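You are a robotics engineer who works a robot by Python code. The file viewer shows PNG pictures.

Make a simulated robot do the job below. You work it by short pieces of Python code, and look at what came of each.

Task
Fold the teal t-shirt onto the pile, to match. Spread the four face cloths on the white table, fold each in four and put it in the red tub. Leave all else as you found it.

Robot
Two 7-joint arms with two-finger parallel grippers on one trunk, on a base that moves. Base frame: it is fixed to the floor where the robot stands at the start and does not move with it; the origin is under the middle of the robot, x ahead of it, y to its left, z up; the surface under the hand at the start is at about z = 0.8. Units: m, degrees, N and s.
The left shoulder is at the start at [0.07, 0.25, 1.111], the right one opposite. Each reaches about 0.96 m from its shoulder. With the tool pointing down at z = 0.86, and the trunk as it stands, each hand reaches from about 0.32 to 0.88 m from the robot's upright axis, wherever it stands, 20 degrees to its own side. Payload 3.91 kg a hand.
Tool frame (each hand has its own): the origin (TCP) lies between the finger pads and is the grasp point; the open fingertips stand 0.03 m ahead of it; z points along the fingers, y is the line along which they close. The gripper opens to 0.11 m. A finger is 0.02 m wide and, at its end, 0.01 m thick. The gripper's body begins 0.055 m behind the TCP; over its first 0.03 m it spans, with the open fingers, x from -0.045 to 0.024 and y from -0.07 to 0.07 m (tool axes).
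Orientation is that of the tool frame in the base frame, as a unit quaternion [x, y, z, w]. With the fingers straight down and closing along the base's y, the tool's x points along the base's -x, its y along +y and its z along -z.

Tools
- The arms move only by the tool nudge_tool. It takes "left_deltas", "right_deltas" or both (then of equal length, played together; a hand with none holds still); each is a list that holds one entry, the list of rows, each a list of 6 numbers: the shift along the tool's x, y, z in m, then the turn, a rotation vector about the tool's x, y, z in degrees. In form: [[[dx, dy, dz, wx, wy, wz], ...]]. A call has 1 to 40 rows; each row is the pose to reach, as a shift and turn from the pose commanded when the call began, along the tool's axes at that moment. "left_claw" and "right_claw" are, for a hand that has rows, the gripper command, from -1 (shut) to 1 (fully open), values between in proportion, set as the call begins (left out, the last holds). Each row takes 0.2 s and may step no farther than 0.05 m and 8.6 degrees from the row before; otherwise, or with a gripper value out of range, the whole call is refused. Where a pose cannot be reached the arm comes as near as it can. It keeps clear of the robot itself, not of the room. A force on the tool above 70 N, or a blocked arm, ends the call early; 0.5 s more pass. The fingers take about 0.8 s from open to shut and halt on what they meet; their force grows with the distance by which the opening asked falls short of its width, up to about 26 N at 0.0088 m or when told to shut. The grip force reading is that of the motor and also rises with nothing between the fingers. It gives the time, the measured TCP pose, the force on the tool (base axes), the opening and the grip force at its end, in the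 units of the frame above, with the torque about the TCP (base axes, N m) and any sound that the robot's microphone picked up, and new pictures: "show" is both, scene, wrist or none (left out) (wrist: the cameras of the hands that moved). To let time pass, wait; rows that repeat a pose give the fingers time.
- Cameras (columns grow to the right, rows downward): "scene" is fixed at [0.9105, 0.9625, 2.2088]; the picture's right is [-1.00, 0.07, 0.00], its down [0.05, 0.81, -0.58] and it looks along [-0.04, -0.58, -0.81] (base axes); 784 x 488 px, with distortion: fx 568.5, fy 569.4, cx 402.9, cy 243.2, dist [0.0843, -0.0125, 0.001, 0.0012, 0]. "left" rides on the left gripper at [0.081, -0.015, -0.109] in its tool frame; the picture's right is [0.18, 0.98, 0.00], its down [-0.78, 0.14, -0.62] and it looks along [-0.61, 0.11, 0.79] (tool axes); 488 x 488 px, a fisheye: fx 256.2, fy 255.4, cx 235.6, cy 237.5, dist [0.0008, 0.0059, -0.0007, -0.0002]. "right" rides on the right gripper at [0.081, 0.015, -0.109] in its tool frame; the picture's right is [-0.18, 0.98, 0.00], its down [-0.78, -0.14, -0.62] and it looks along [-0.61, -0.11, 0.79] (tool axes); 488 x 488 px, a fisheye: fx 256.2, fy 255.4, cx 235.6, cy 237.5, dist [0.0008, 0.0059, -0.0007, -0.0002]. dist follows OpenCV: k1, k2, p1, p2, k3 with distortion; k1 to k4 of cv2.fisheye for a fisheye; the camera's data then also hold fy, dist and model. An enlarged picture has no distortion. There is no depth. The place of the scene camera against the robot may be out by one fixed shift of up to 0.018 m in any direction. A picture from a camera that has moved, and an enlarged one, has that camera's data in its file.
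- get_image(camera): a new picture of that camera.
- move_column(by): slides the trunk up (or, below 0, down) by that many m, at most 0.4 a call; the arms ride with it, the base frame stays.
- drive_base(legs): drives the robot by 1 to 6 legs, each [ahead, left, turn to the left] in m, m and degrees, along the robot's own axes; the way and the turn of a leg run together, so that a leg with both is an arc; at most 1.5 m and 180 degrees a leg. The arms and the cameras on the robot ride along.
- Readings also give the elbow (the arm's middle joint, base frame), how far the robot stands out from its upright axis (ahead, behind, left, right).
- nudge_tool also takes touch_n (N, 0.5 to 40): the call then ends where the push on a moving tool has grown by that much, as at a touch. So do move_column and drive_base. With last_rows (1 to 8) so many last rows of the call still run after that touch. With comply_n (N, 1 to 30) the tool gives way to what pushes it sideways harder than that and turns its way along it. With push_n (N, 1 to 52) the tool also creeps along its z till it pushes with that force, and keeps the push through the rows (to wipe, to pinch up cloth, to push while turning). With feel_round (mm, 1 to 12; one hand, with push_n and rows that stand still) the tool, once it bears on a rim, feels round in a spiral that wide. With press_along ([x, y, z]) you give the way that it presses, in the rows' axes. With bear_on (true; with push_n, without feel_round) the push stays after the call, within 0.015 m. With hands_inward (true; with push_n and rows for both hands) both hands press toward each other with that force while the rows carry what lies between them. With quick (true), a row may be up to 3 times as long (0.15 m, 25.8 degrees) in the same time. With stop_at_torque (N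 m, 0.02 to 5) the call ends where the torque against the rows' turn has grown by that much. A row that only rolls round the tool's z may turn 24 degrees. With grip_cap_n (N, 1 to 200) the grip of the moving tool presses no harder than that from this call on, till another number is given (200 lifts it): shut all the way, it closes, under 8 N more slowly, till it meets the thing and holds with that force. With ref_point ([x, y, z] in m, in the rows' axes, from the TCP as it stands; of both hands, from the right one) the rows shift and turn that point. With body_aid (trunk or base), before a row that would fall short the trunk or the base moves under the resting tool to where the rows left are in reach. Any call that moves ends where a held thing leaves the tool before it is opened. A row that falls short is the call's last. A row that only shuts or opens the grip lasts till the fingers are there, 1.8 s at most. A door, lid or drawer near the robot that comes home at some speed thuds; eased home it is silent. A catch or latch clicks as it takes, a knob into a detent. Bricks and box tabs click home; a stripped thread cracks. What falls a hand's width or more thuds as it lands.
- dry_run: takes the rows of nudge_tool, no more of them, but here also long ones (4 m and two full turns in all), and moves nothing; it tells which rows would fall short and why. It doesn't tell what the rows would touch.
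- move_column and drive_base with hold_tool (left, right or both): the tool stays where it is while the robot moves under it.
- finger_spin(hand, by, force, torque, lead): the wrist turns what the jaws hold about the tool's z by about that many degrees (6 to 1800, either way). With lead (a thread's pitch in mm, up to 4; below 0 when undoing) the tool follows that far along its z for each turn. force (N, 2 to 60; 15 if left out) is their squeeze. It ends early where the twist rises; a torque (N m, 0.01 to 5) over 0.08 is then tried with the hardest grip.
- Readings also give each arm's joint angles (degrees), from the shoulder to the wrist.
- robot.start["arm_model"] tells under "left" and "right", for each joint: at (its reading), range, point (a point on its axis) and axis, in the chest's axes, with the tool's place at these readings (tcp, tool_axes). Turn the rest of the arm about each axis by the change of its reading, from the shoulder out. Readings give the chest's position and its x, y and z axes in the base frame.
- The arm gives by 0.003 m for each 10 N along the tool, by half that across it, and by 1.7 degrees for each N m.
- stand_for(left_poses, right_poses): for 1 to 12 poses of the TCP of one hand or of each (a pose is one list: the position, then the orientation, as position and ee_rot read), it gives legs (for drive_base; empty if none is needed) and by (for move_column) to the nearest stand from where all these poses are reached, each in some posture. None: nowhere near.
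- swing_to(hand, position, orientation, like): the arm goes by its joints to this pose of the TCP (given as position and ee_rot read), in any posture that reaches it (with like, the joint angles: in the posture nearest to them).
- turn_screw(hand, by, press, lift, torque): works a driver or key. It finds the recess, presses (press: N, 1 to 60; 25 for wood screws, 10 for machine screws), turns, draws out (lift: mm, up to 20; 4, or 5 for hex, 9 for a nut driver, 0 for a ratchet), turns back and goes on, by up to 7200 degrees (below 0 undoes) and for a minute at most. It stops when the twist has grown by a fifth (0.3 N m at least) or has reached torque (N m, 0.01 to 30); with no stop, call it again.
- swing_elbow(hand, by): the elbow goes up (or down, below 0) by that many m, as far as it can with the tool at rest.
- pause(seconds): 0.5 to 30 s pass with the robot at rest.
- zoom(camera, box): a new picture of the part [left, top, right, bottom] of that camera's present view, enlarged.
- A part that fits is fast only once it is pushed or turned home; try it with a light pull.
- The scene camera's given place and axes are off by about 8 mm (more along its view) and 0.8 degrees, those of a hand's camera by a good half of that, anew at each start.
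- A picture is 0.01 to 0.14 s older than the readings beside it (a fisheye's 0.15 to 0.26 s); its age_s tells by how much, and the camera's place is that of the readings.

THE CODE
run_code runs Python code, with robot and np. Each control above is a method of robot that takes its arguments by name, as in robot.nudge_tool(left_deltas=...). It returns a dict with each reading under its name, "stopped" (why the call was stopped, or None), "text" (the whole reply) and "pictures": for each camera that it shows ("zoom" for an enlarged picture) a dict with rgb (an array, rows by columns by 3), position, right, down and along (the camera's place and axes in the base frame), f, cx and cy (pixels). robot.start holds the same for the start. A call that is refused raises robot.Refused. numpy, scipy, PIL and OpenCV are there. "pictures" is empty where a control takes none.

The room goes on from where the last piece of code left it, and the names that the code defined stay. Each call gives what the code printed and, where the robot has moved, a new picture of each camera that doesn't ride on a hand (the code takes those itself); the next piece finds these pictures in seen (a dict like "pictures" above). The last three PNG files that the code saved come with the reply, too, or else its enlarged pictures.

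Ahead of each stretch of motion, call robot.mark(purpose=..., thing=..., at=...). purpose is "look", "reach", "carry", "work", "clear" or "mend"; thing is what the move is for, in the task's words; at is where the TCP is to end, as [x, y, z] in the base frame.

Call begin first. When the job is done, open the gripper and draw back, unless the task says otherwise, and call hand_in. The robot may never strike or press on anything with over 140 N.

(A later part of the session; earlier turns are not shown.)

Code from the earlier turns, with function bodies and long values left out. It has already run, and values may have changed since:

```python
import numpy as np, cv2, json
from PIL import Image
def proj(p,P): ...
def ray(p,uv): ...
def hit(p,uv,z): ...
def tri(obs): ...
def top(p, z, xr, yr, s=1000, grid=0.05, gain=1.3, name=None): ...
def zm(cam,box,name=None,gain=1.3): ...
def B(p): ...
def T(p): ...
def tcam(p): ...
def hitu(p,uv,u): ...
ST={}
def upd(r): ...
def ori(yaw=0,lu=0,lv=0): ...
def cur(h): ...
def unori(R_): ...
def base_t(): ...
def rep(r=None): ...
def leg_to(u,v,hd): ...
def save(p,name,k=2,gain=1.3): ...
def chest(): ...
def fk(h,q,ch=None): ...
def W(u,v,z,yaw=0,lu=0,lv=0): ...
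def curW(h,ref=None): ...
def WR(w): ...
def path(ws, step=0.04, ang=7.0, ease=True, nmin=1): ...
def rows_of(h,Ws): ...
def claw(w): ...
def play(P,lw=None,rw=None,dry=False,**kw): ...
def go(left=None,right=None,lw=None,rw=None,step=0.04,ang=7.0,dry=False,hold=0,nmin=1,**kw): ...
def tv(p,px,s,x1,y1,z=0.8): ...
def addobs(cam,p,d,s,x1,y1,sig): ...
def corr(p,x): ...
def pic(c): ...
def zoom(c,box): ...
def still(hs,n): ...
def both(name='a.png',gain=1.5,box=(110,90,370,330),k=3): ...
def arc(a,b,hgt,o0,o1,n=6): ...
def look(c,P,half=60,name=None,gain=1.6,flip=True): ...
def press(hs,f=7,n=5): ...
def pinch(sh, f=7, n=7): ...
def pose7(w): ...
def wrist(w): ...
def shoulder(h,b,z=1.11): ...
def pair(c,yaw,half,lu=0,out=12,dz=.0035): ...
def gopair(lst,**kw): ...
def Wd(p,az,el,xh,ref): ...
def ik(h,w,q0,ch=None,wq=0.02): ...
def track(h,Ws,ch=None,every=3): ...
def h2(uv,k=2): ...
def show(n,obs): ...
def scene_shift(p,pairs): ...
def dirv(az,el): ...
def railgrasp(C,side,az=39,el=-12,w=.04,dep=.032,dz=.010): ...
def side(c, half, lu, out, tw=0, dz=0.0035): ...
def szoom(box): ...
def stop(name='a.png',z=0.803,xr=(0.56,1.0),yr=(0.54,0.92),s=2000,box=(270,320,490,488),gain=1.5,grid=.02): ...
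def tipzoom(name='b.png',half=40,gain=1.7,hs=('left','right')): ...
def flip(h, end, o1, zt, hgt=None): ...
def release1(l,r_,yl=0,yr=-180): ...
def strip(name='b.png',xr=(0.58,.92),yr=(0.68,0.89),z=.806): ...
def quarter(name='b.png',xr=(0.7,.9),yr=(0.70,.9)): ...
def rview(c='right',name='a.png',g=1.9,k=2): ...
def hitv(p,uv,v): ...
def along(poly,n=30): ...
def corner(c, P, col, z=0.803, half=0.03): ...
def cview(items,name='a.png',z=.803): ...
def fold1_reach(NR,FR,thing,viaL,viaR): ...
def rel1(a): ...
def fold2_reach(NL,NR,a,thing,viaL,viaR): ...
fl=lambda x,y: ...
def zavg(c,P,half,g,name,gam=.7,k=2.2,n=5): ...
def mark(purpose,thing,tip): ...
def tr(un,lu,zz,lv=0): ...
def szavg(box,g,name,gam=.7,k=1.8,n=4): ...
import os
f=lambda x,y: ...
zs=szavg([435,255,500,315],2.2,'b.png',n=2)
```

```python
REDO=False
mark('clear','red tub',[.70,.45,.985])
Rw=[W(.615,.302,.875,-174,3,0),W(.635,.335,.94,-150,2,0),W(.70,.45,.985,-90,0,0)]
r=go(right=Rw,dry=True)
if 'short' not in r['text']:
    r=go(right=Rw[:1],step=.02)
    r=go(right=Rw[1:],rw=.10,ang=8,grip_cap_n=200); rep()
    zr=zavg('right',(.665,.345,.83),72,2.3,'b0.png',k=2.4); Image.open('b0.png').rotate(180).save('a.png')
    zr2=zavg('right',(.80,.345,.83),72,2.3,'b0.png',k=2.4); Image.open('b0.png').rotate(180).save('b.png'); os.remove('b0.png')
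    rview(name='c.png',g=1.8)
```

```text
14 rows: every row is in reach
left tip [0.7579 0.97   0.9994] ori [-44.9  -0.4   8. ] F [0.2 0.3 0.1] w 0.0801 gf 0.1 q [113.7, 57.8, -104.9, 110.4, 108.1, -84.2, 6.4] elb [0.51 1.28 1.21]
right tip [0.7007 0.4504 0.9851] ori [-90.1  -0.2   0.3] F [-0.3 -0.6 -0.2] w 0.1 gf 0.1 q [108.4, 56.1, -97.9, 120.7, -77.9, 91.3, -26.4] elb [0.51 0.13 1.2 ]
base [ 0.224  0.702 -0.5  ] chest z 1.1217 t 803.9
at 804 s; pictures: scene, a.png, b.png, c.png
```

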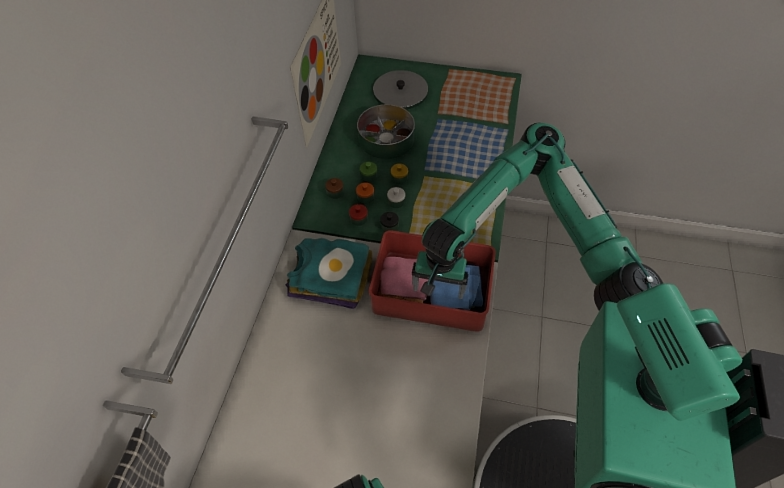

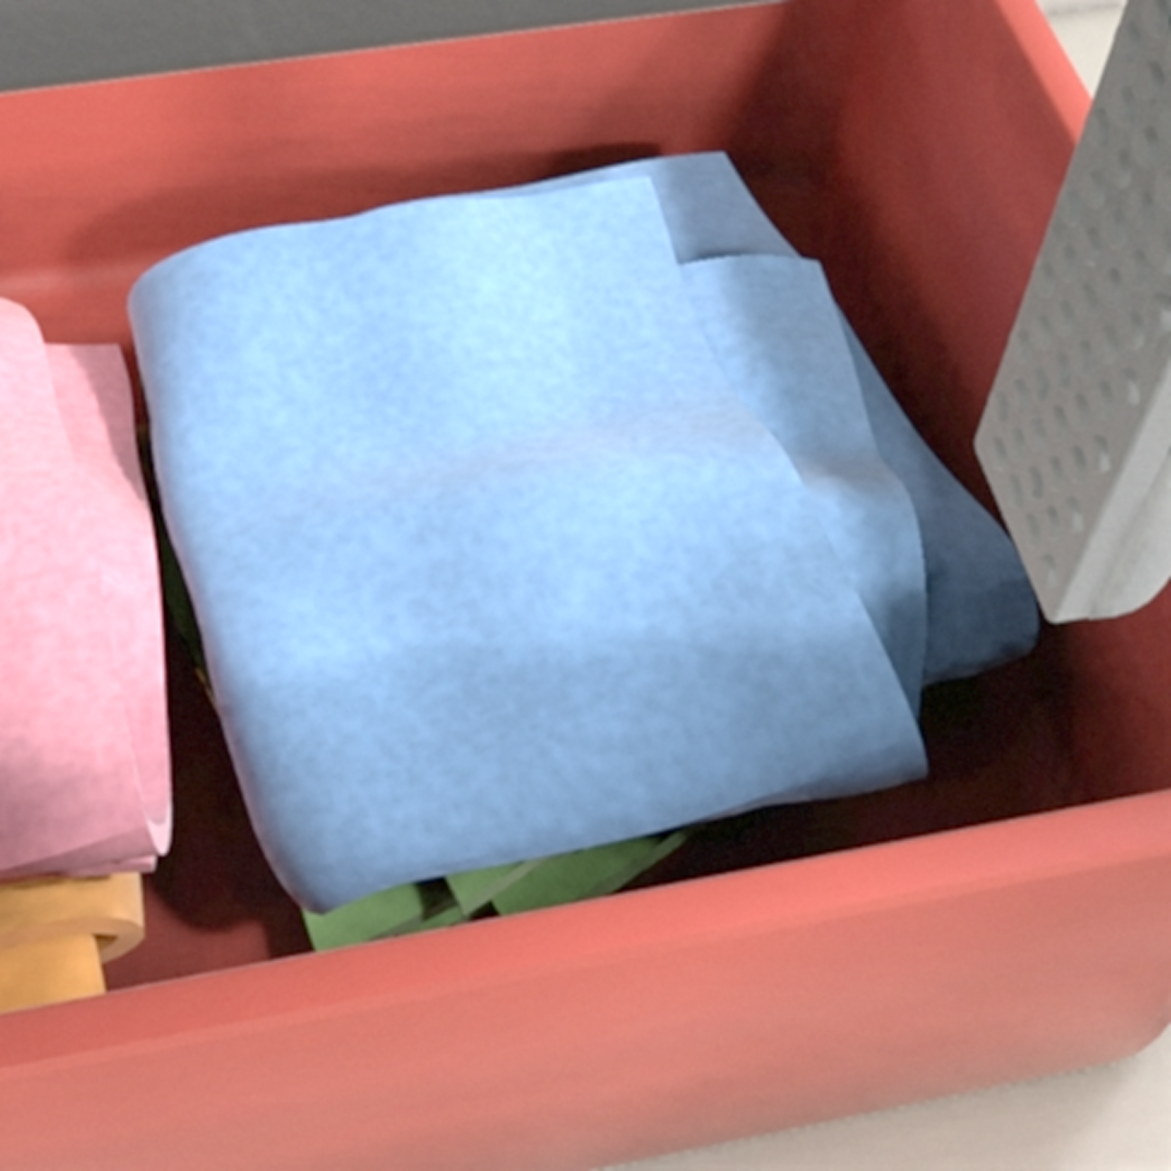

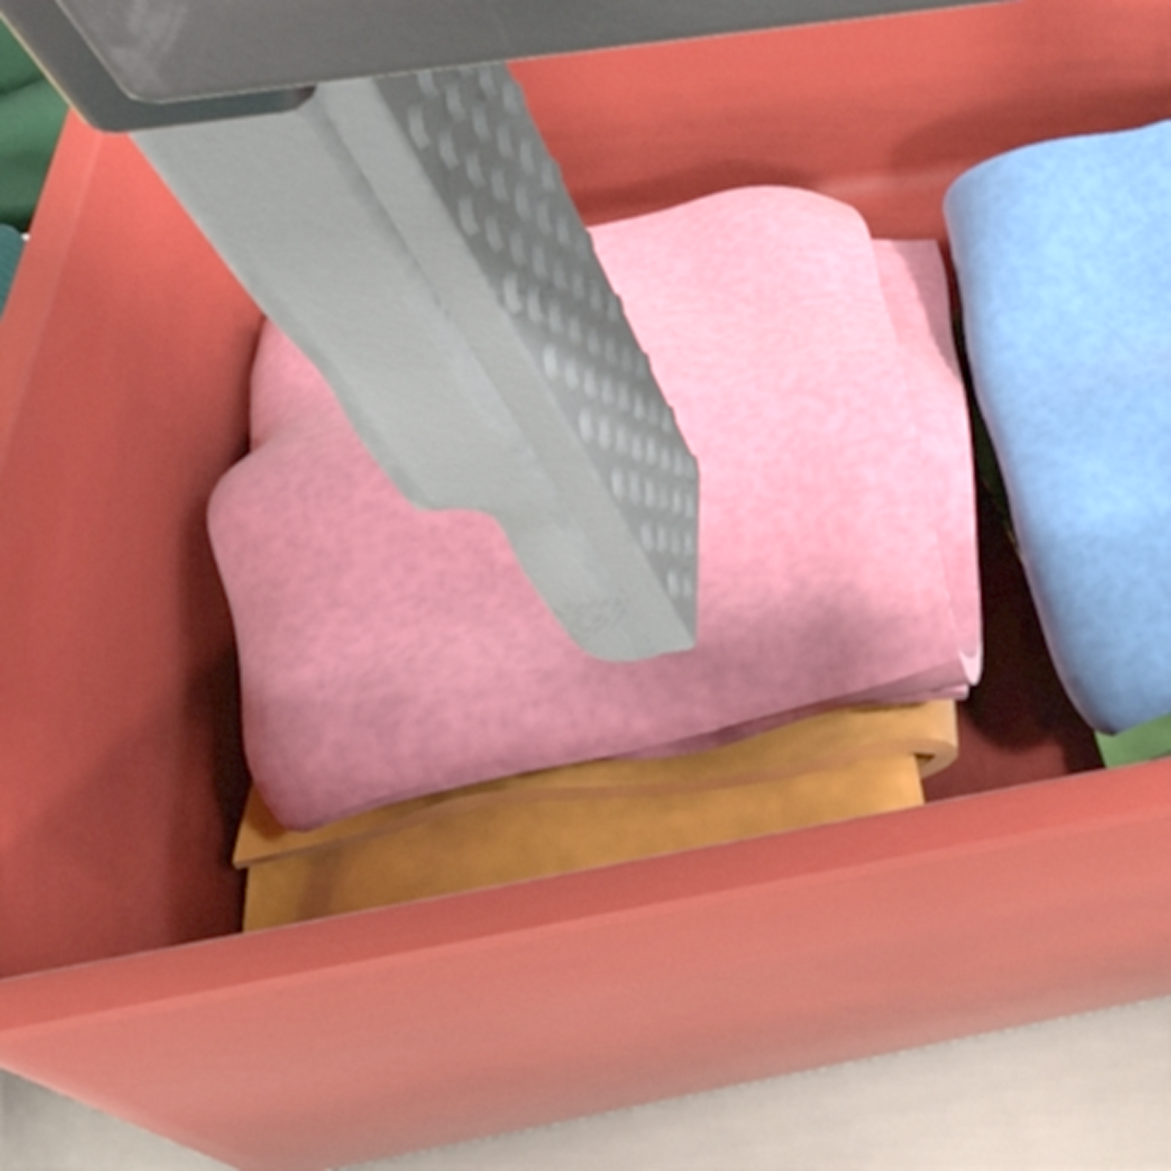

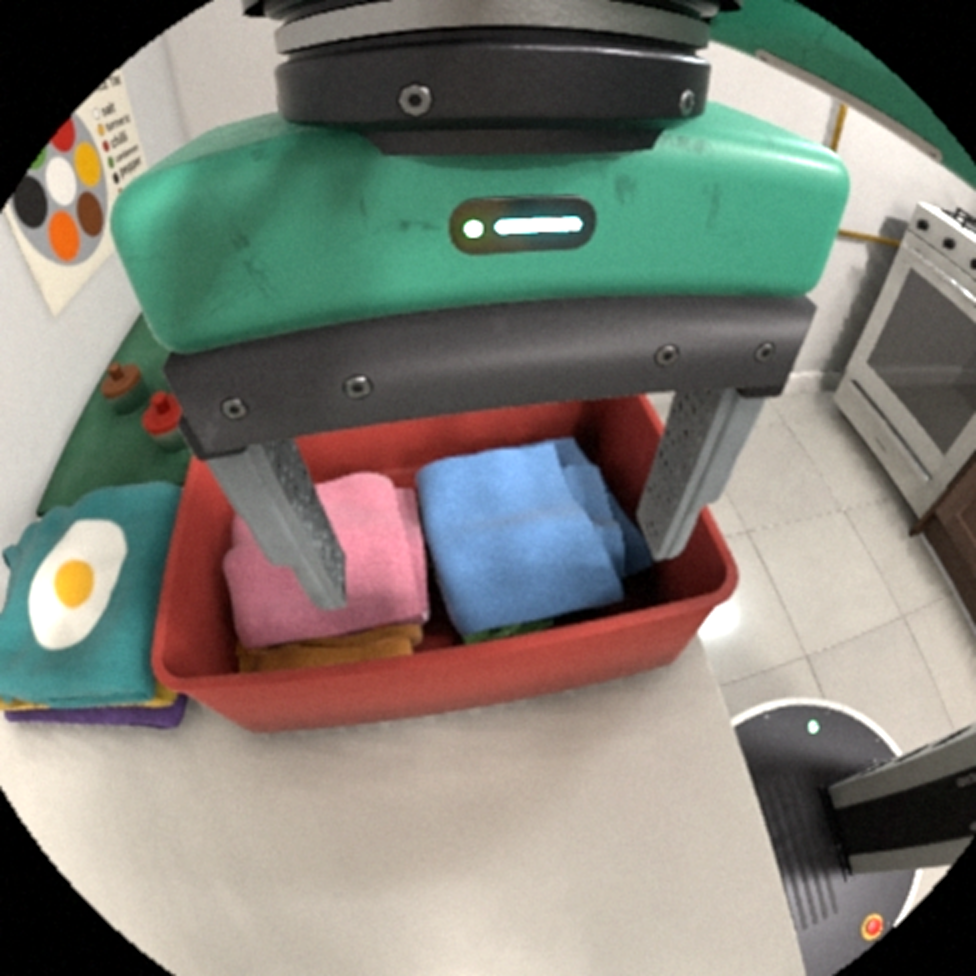

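```python
zs=szavg([425,250,495,315],2.2,'a.png',n=3)
f=lambda x,y:(487.5-x/2.4,487.5-y/2.4)
for k,a_,zz in(('c1',(650,178),.85),('c2',(822,262),.845),('c3',(725,152),.838),('f1 top',(928,775),.845),('f1 bot',(1035,648),.835),('fold L',(320,912),.84),('fold R',(130,290),.85),('g c2',(315,950),.815),('g c1',(468,915),.825),('g c4',(500,915),.806)):
    print(k,hit(zr,f(*a_),zz).round(3))
```

```text
c1 [0.633 0.271 0.85 ]
c2 [0.604 0.295 0.845]
c3 [0.613 0.255 0.838]
f1 top [0.619 0.405 0.845]
f1 bot [0.59  0.38  0.835]
fold L [0.718 0.409 0.84 ]
fold R [0.738 0.283 0.85 ]
g c2 [0.72  0.404 0.815]
g c1 [0.694 0.407 0.825]
g c4 [0.687 0.4   0.806]
at 804 s; pictures: a.png
```

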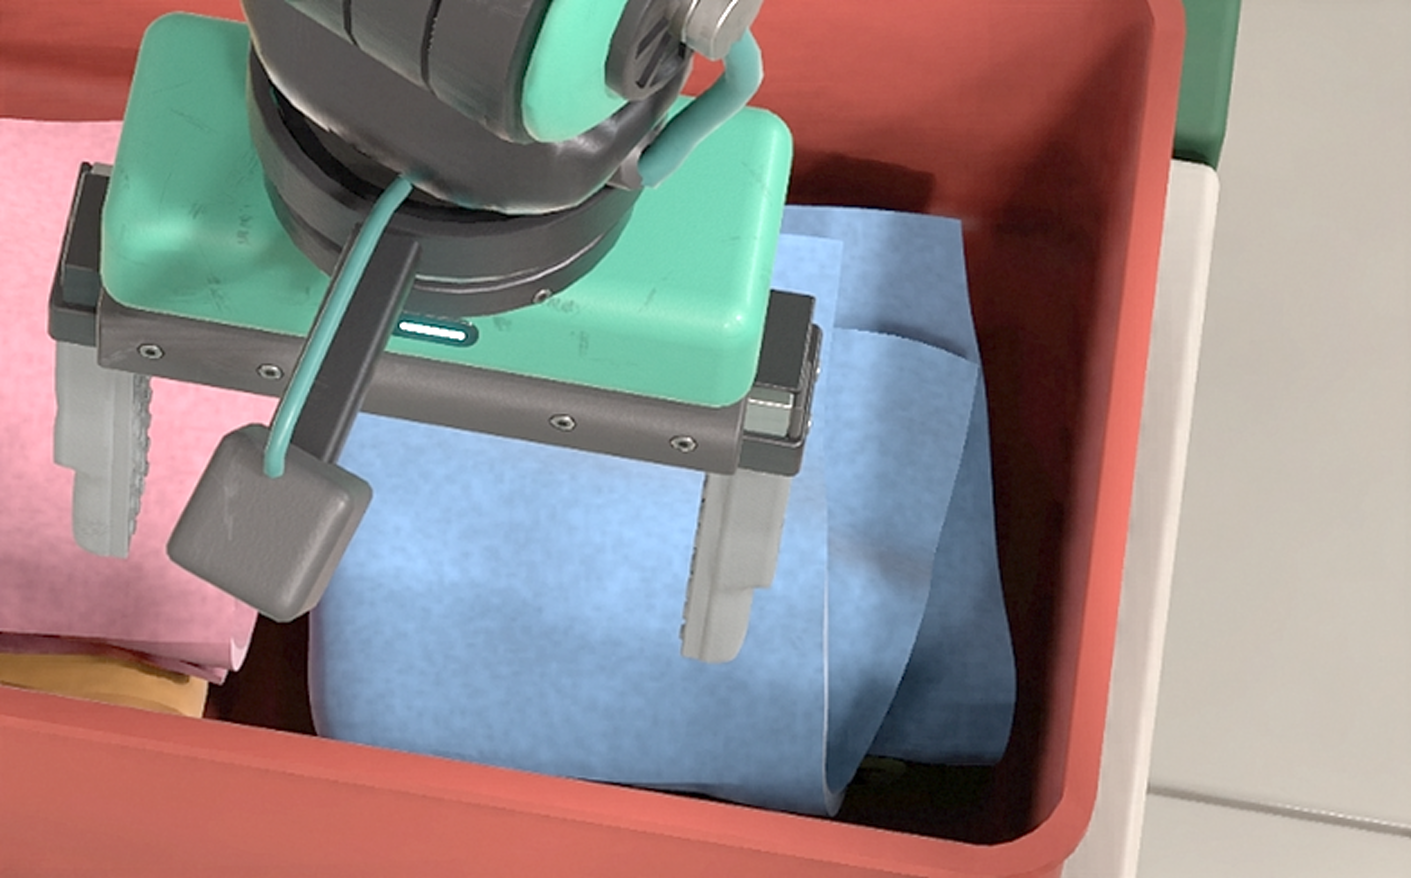

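```python
mark('mend','blue face cloth',[.615,.296,.844])
Rw=[W(.66,.385,.96,-90,0,0),W(.62,.33,.89,-90,2,0),W(.616,.323,.858,-90,3,0)]
r=go(right=Rw+[W(.616,.323,.845,-90,3,0),W(.615,.296,.844,-90,3,0)],dry=True)
if 'short' not in r['text']:
    r=go(right=Rw,rw=0,step=.025); rep()
    if ST['right_grip_width']<.003:
        r=go(right=[W(.616,.323,.8455,-90,3,0),W(.616,.317,.844,-90,3,0),W(.615,.296,.844,-90,3,0)],step=.007); rep()
        rview(name='c.png',g=2.0)
        zs=szavg([425,250,495,315],2.2,'a.png',n=2)
```

```text
8 rows: every row is in reach
left tip [0.758  0.9695 0.999 ] ori [-44.9  -0.2   8. ] F [0.  0.3 0.2] w 0.0801 gf 0.1 q [113.6, 57.7, -105.0, 110.3, 108.0, -84.0, 6.3] elb [0.51 1.28 1.21]
right tip [0.6154 0.3223 0.8574] ori [-90.    3.3  -0.1] F [-0.5 -0.4  0.1] w 0.0 gf 20.7 q [97.4, 80.8, -106.1, 129.9, -92.4, 84.4, -41.5] elb [0.37 0.06 1.13]
base [ 0.224  0.702 -0.5  ] chest z 1.1229 t 806.2
left tip [0.758  0.9697 0.9992] ori [-44.9  -0.3   7.9] F [0.1 0.2 0.3] w 0.0801 gf 0.0 q [113.6, 57.7, -105.0, 110.3, 108.0, -84.0, 6.3] elb [0.51 1.28 1.21]
right tip [0.615  0.2969 0.8437] ori [-90.    3.3  -0.1] F [-0.5  0.2  0.3] w 0.0 gf 20.3 q [95.6, 83.6, -106.2, 127.9, -93.9, 83.3, -46.1] elb [0.35 0.06 1.12]
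base [ 0.224  0.702 -0.5  ] chest z 1.1229 t 807.9
at 809 s; pictures: scene, c.png, a.png
```

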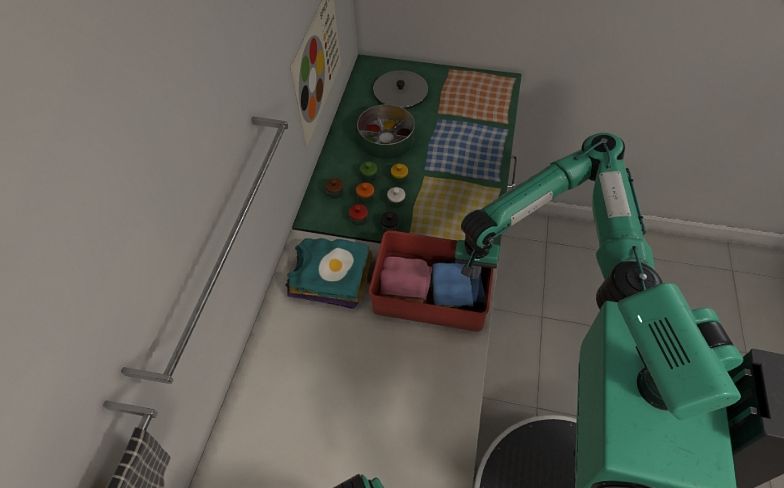

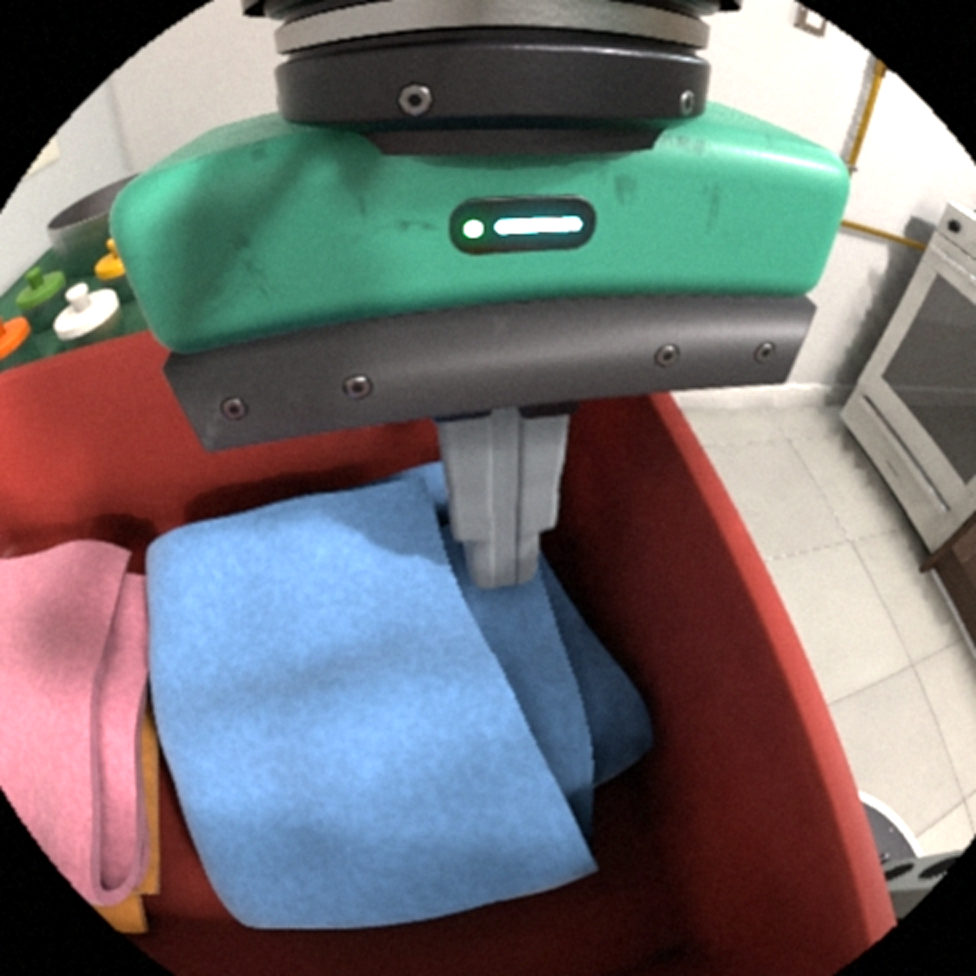

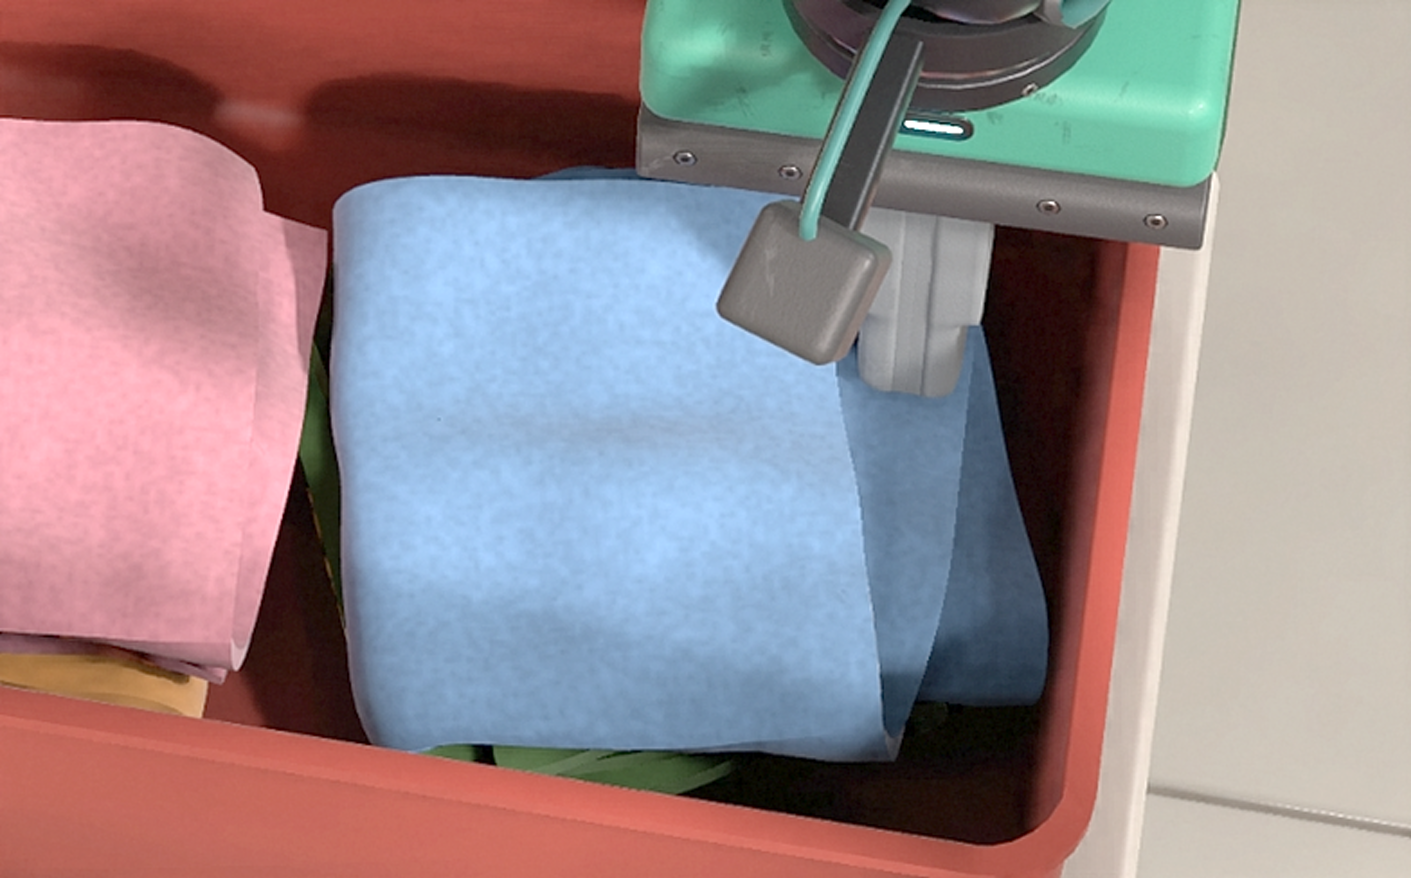

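```python
import inspect
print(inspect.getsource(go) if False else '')
print(curW('right'))
szavg([415,250,495,320],2.0,'a.png')
rview(name='c.png')
```

```text
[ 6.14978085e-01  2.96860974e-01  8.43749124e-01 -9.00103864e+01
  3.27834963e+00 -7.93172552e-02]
at 809 s; pictures: a.png, c.png
```

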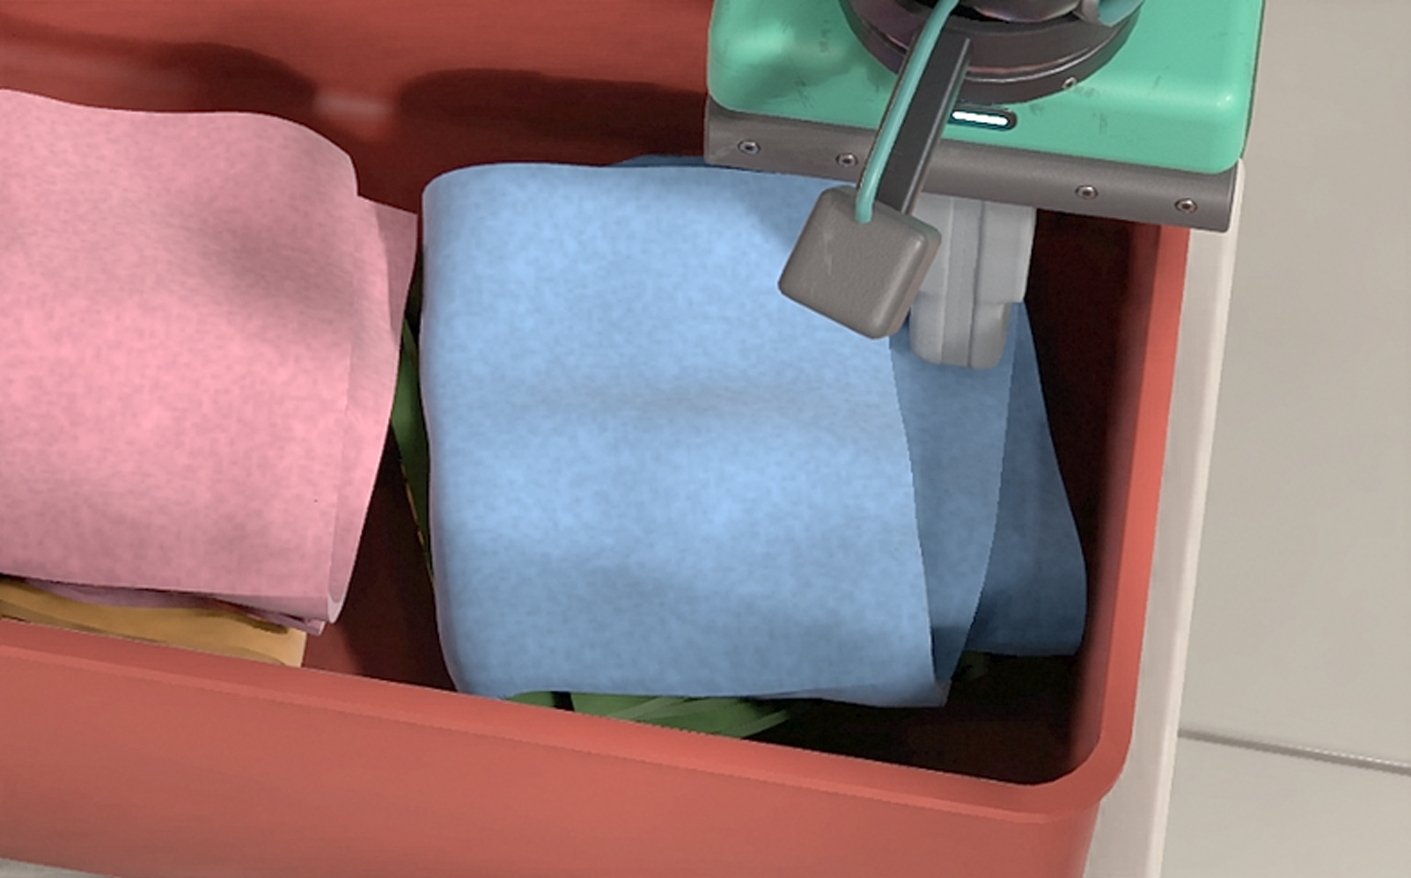

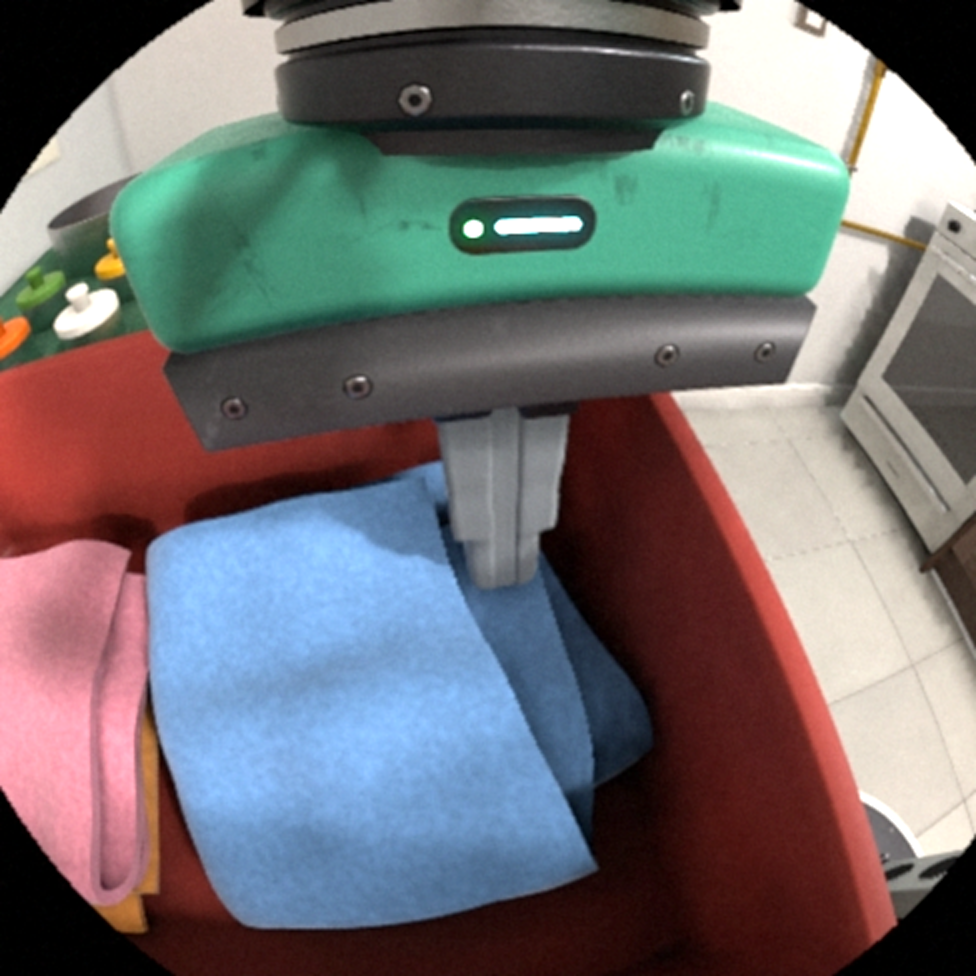

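```python
REDO=False
mark('clear','red tub',W(.68,.42,.985,-90,0,0))
r=go(right=[W(.615,.297,.88,-90,3,0),W(.63,.32,.94,-90,2,0)],dry=True)
print(r if not isinstance(r,dict) else r.get('text'))
```

```text
Traceback (most recent call last):
  File "code240", line 2, in <module>
    mark('clear','red tub',W(.68,.42,.985,-90,0,0))
    ~~~~^^^^^^^^^^^^^^^^^^^^^^^^^^^^^^^^^^^^^^^^^^^
  File "code195", line 3, in mark
    def mark(purpose,thing,tip): _mark('mend' if REDO else purpose,thing,tip)
                                 ~~~~~^^^^^^^^^^^^^^^^^^^^^^^^^^^^^^^^^^^^^^^
  File "code6", line 34, in mark
    def mark(purpose,thing,tip): robot.mark(purpose=purpose,thing=thing,at=[float(x) for x in B(np.array(tip)+[0,0,0.03])])
                                                                                                ~~~~~~~~~~~~~^~~~~~~~~~~
ValueError: operands could not be broadcast together with shapes (6,) (3,)
at 809 s; pictures: none, as the robot has not moved
```

```python
mark('clear','red tub',(.68,.42,.985))
go(right=[W(.615,.297,.875,-90,3,0),W(.63,.32,.93,-90,2,0),W(.68,.42,.985,-90,0,0)])
print(curW('right'))
szavg([415,250,495,320],2.0,'a.png')
rview(name='c.png')
```

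```text
[  0.6789543    0.42023749   0.98590078 -89.99021206  -0.39167898
  -0.13078664]
at 810 s; pictures: scene, a.png, c.png
```

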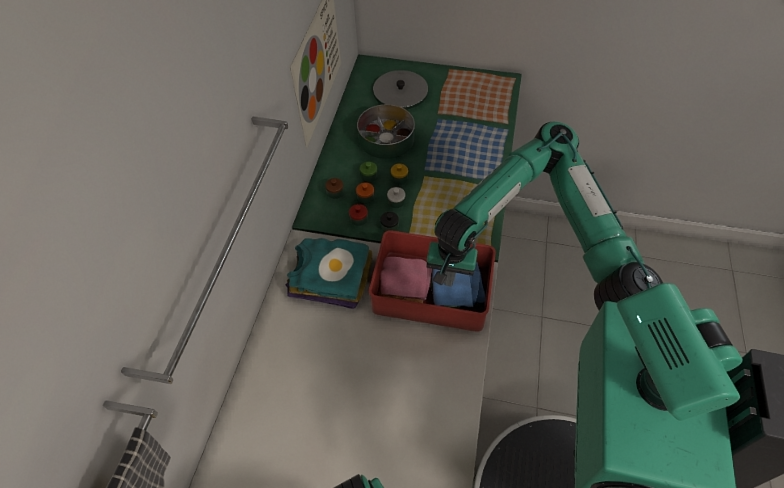

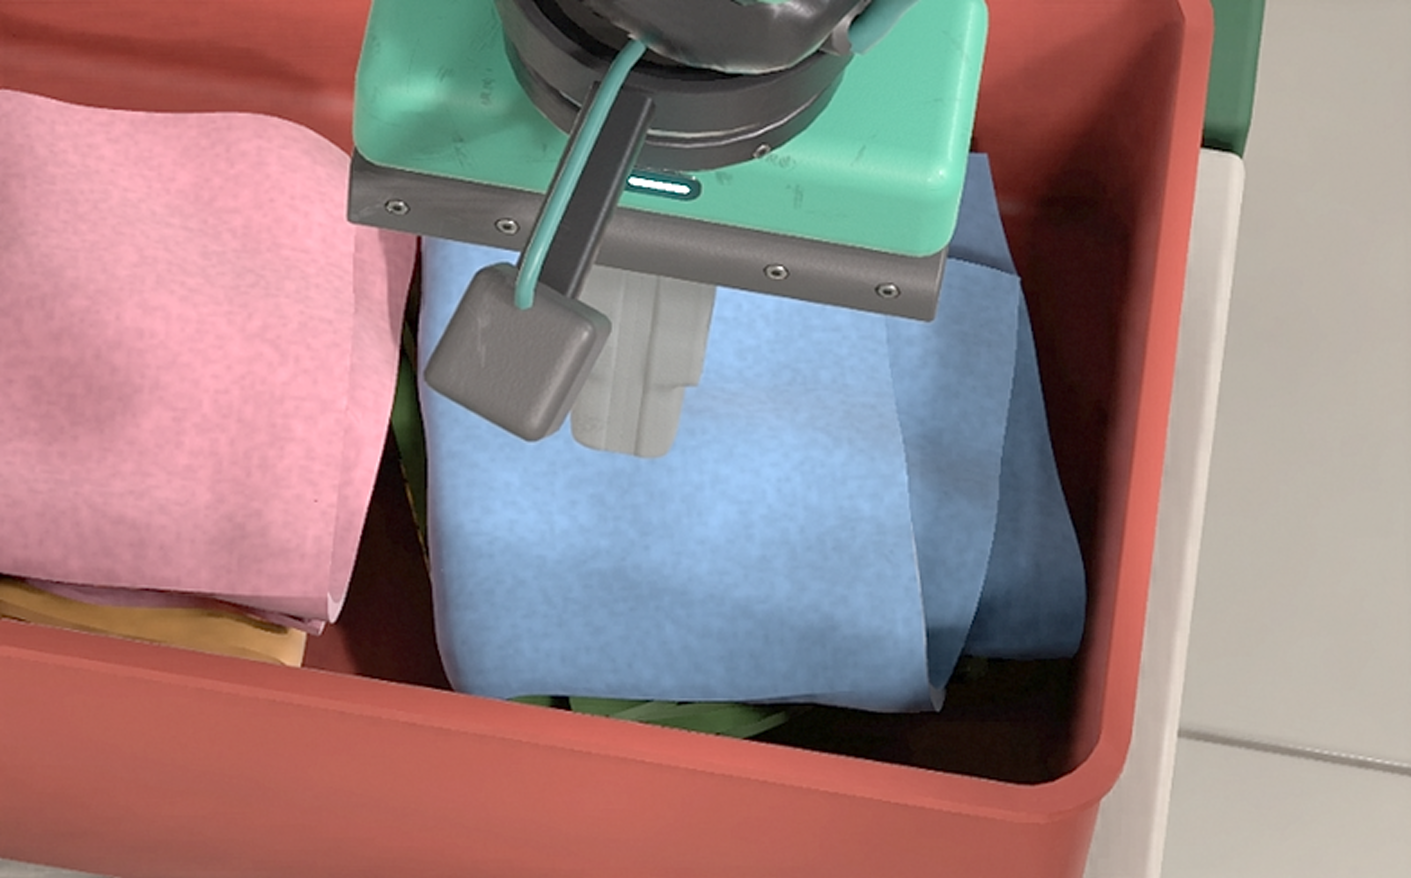

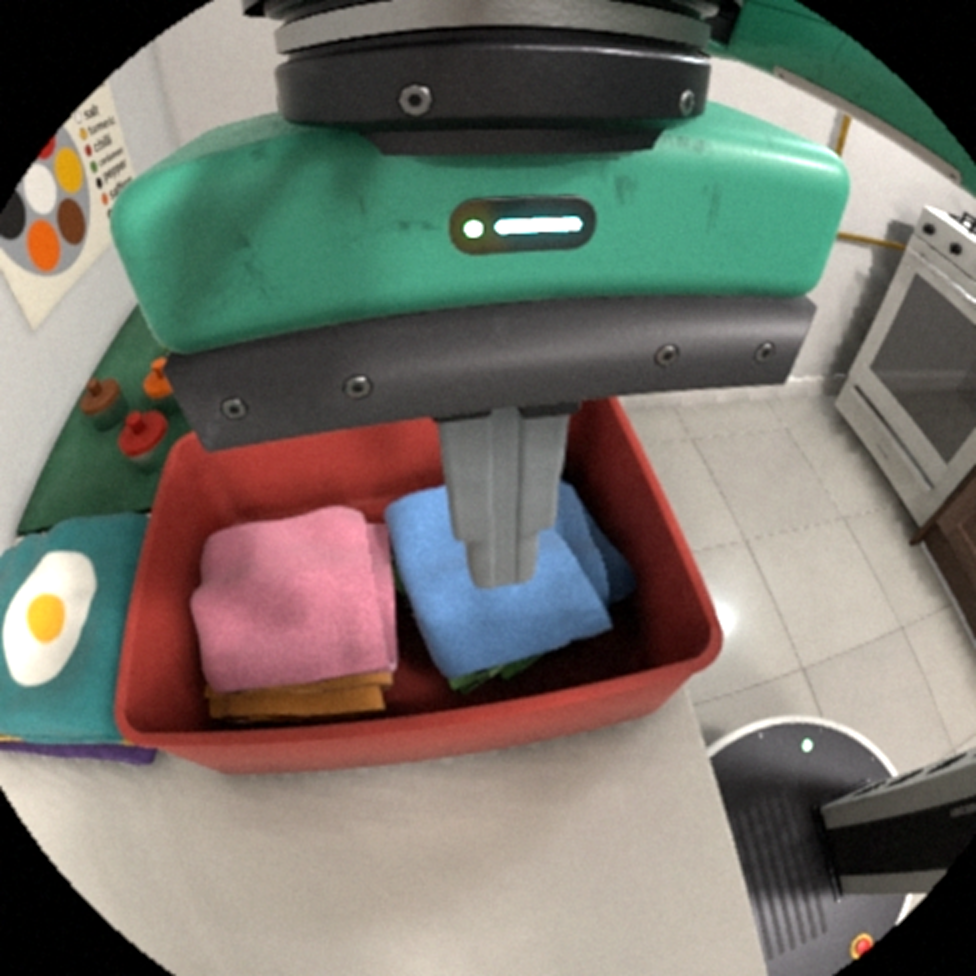

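```python
mark('clear','red tub',(.68,.60,1.02))
go(right=[W(.68,.60,1.02,-90,0,0)],rw=.10)
print(curW('right'),curW('left'))
szavg([370,222,505,335],2.0,'a.png')
szavg([278,225,385,315],2.0,'b.png')
rview(name='c.png')
```

```text
[  0.68003041   0.59965192   1.01910024 -89.99021206  -0.18088021
   0.14053329] [  0.75808426   0.97050868   0.9990959  -44.9474975   -0.29216826
   8.04859085]
at 813 s; pictures: scene, a.png, b.png, c.png
```

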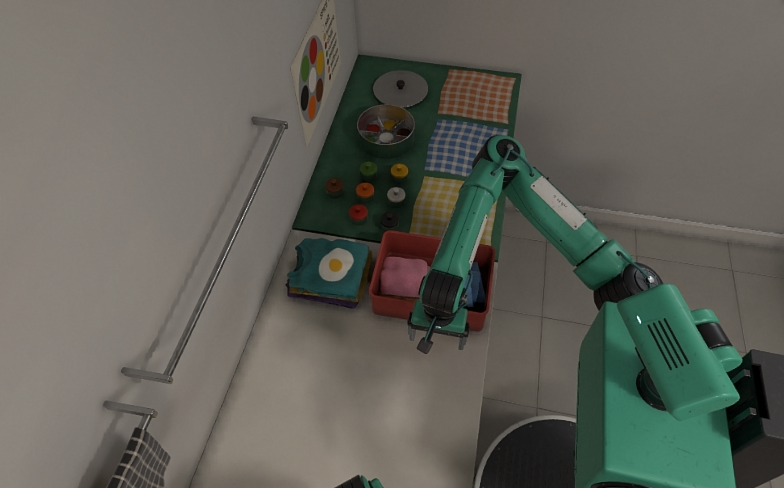

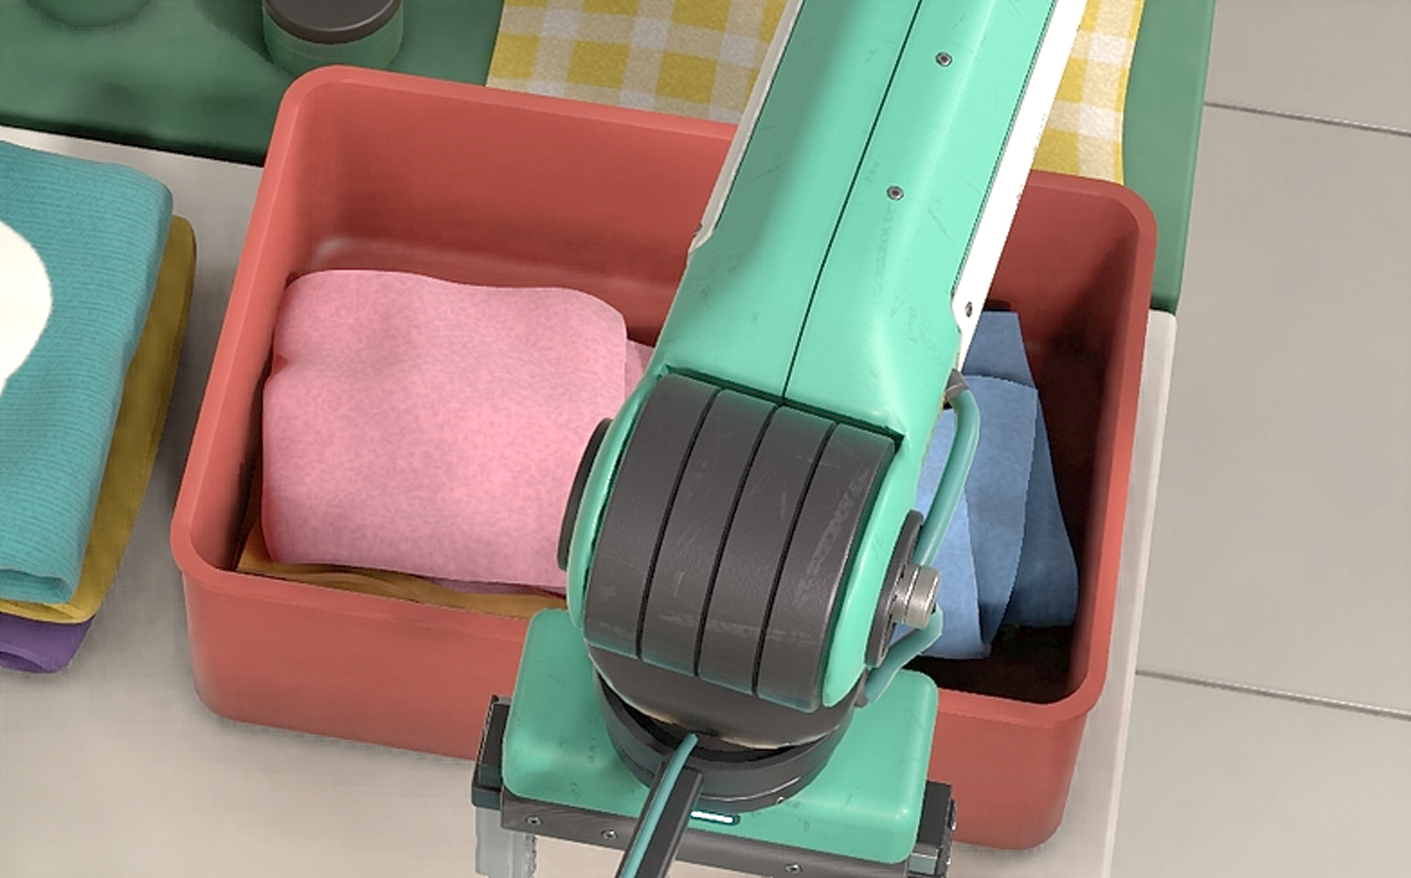

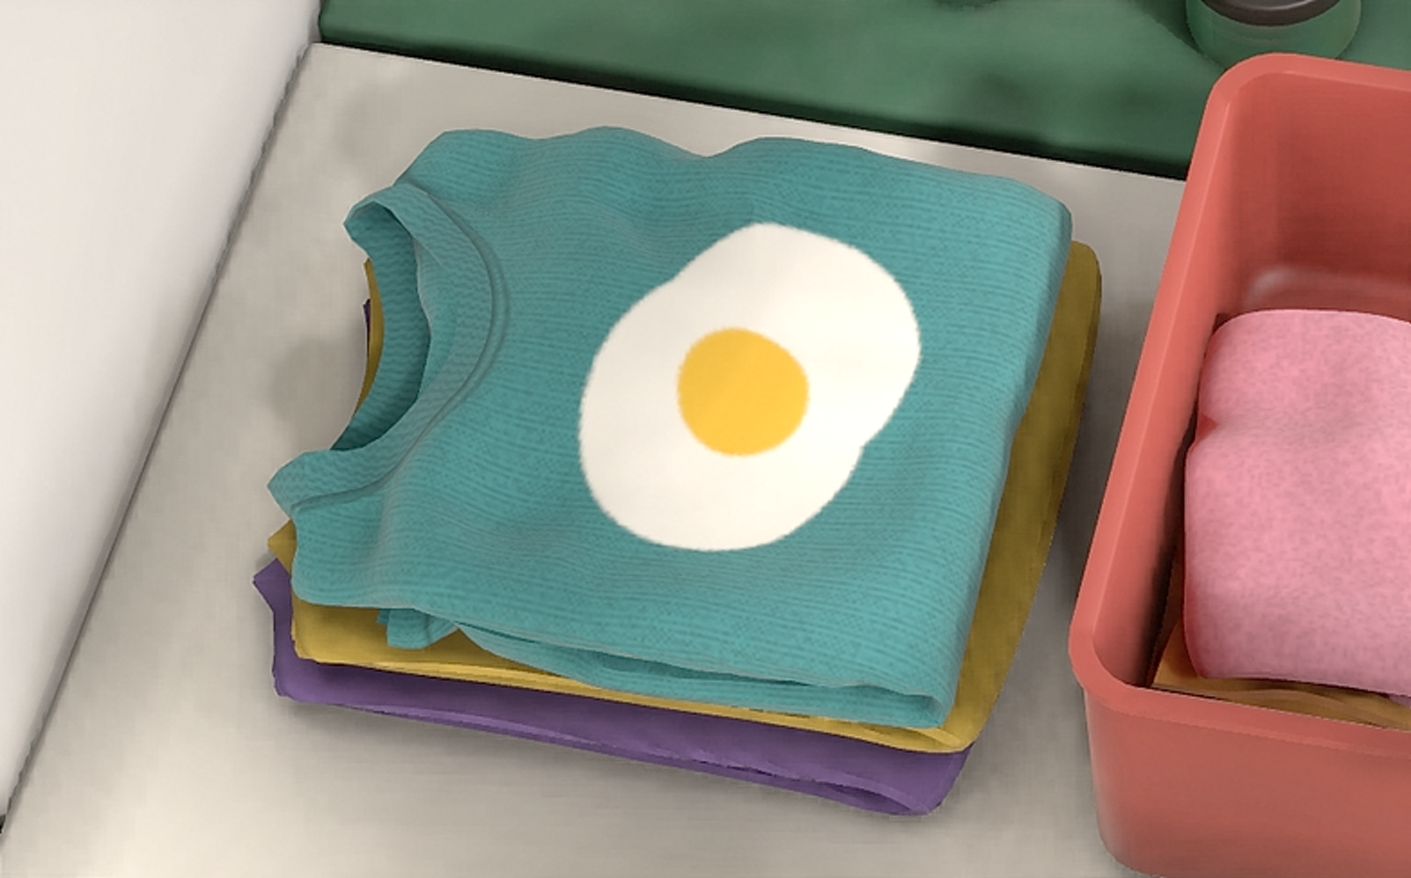

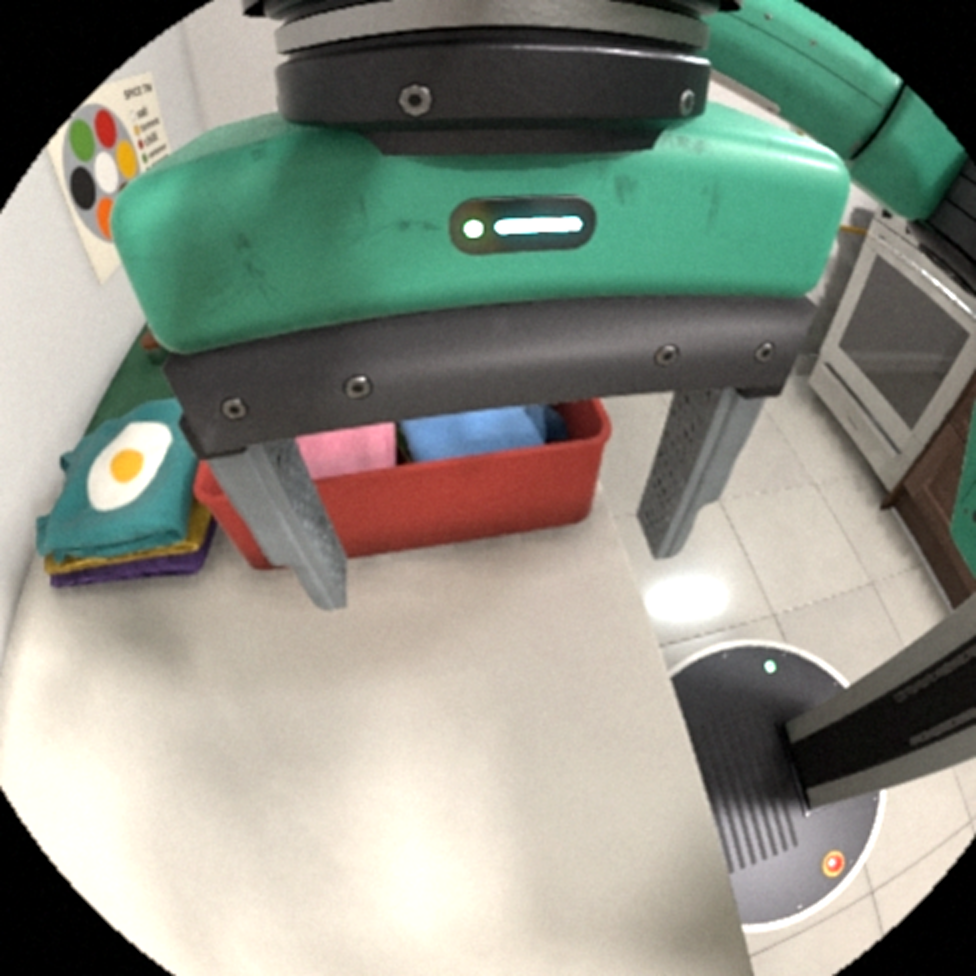

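```python
from PIL import Image
a=robot.start['pictures']['scene']['rgb']; b=robot.get_image(camera='scene')['pictures']['scene']['rgb']
im=np.concatenate([a[:,60:560],b[:,60:560]],1).astype(float)
im=np.clip(im*1.6,0,255).astype(np.uint8)
Image.fromarray(im).resize((im.shape[1]*3//2,im.shape[0]*3//2),Image.LANCZOS).save('cmp.png')
```

```text
at 813 s; pictures: cmp.png
```

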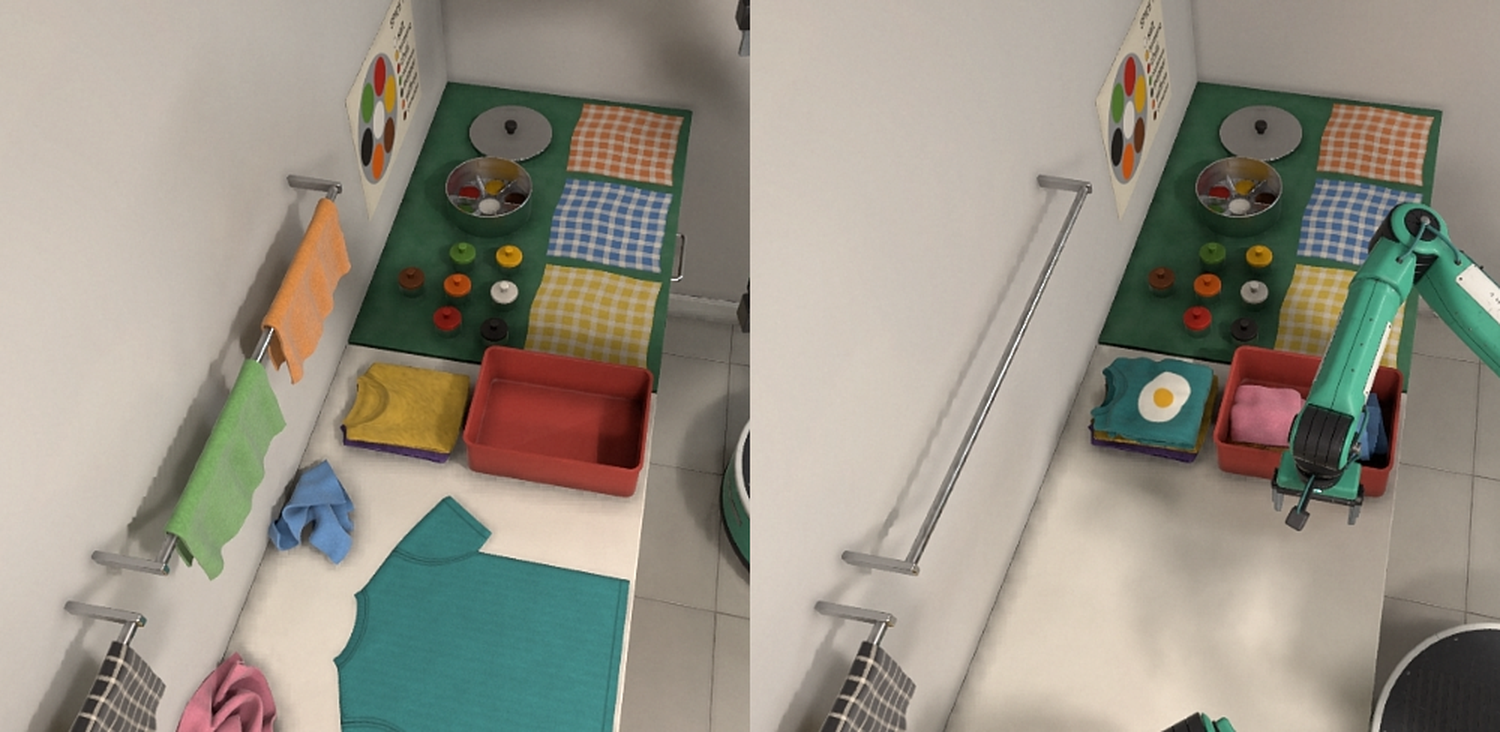

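Request:
hand_in()

```text
Handed in.
```

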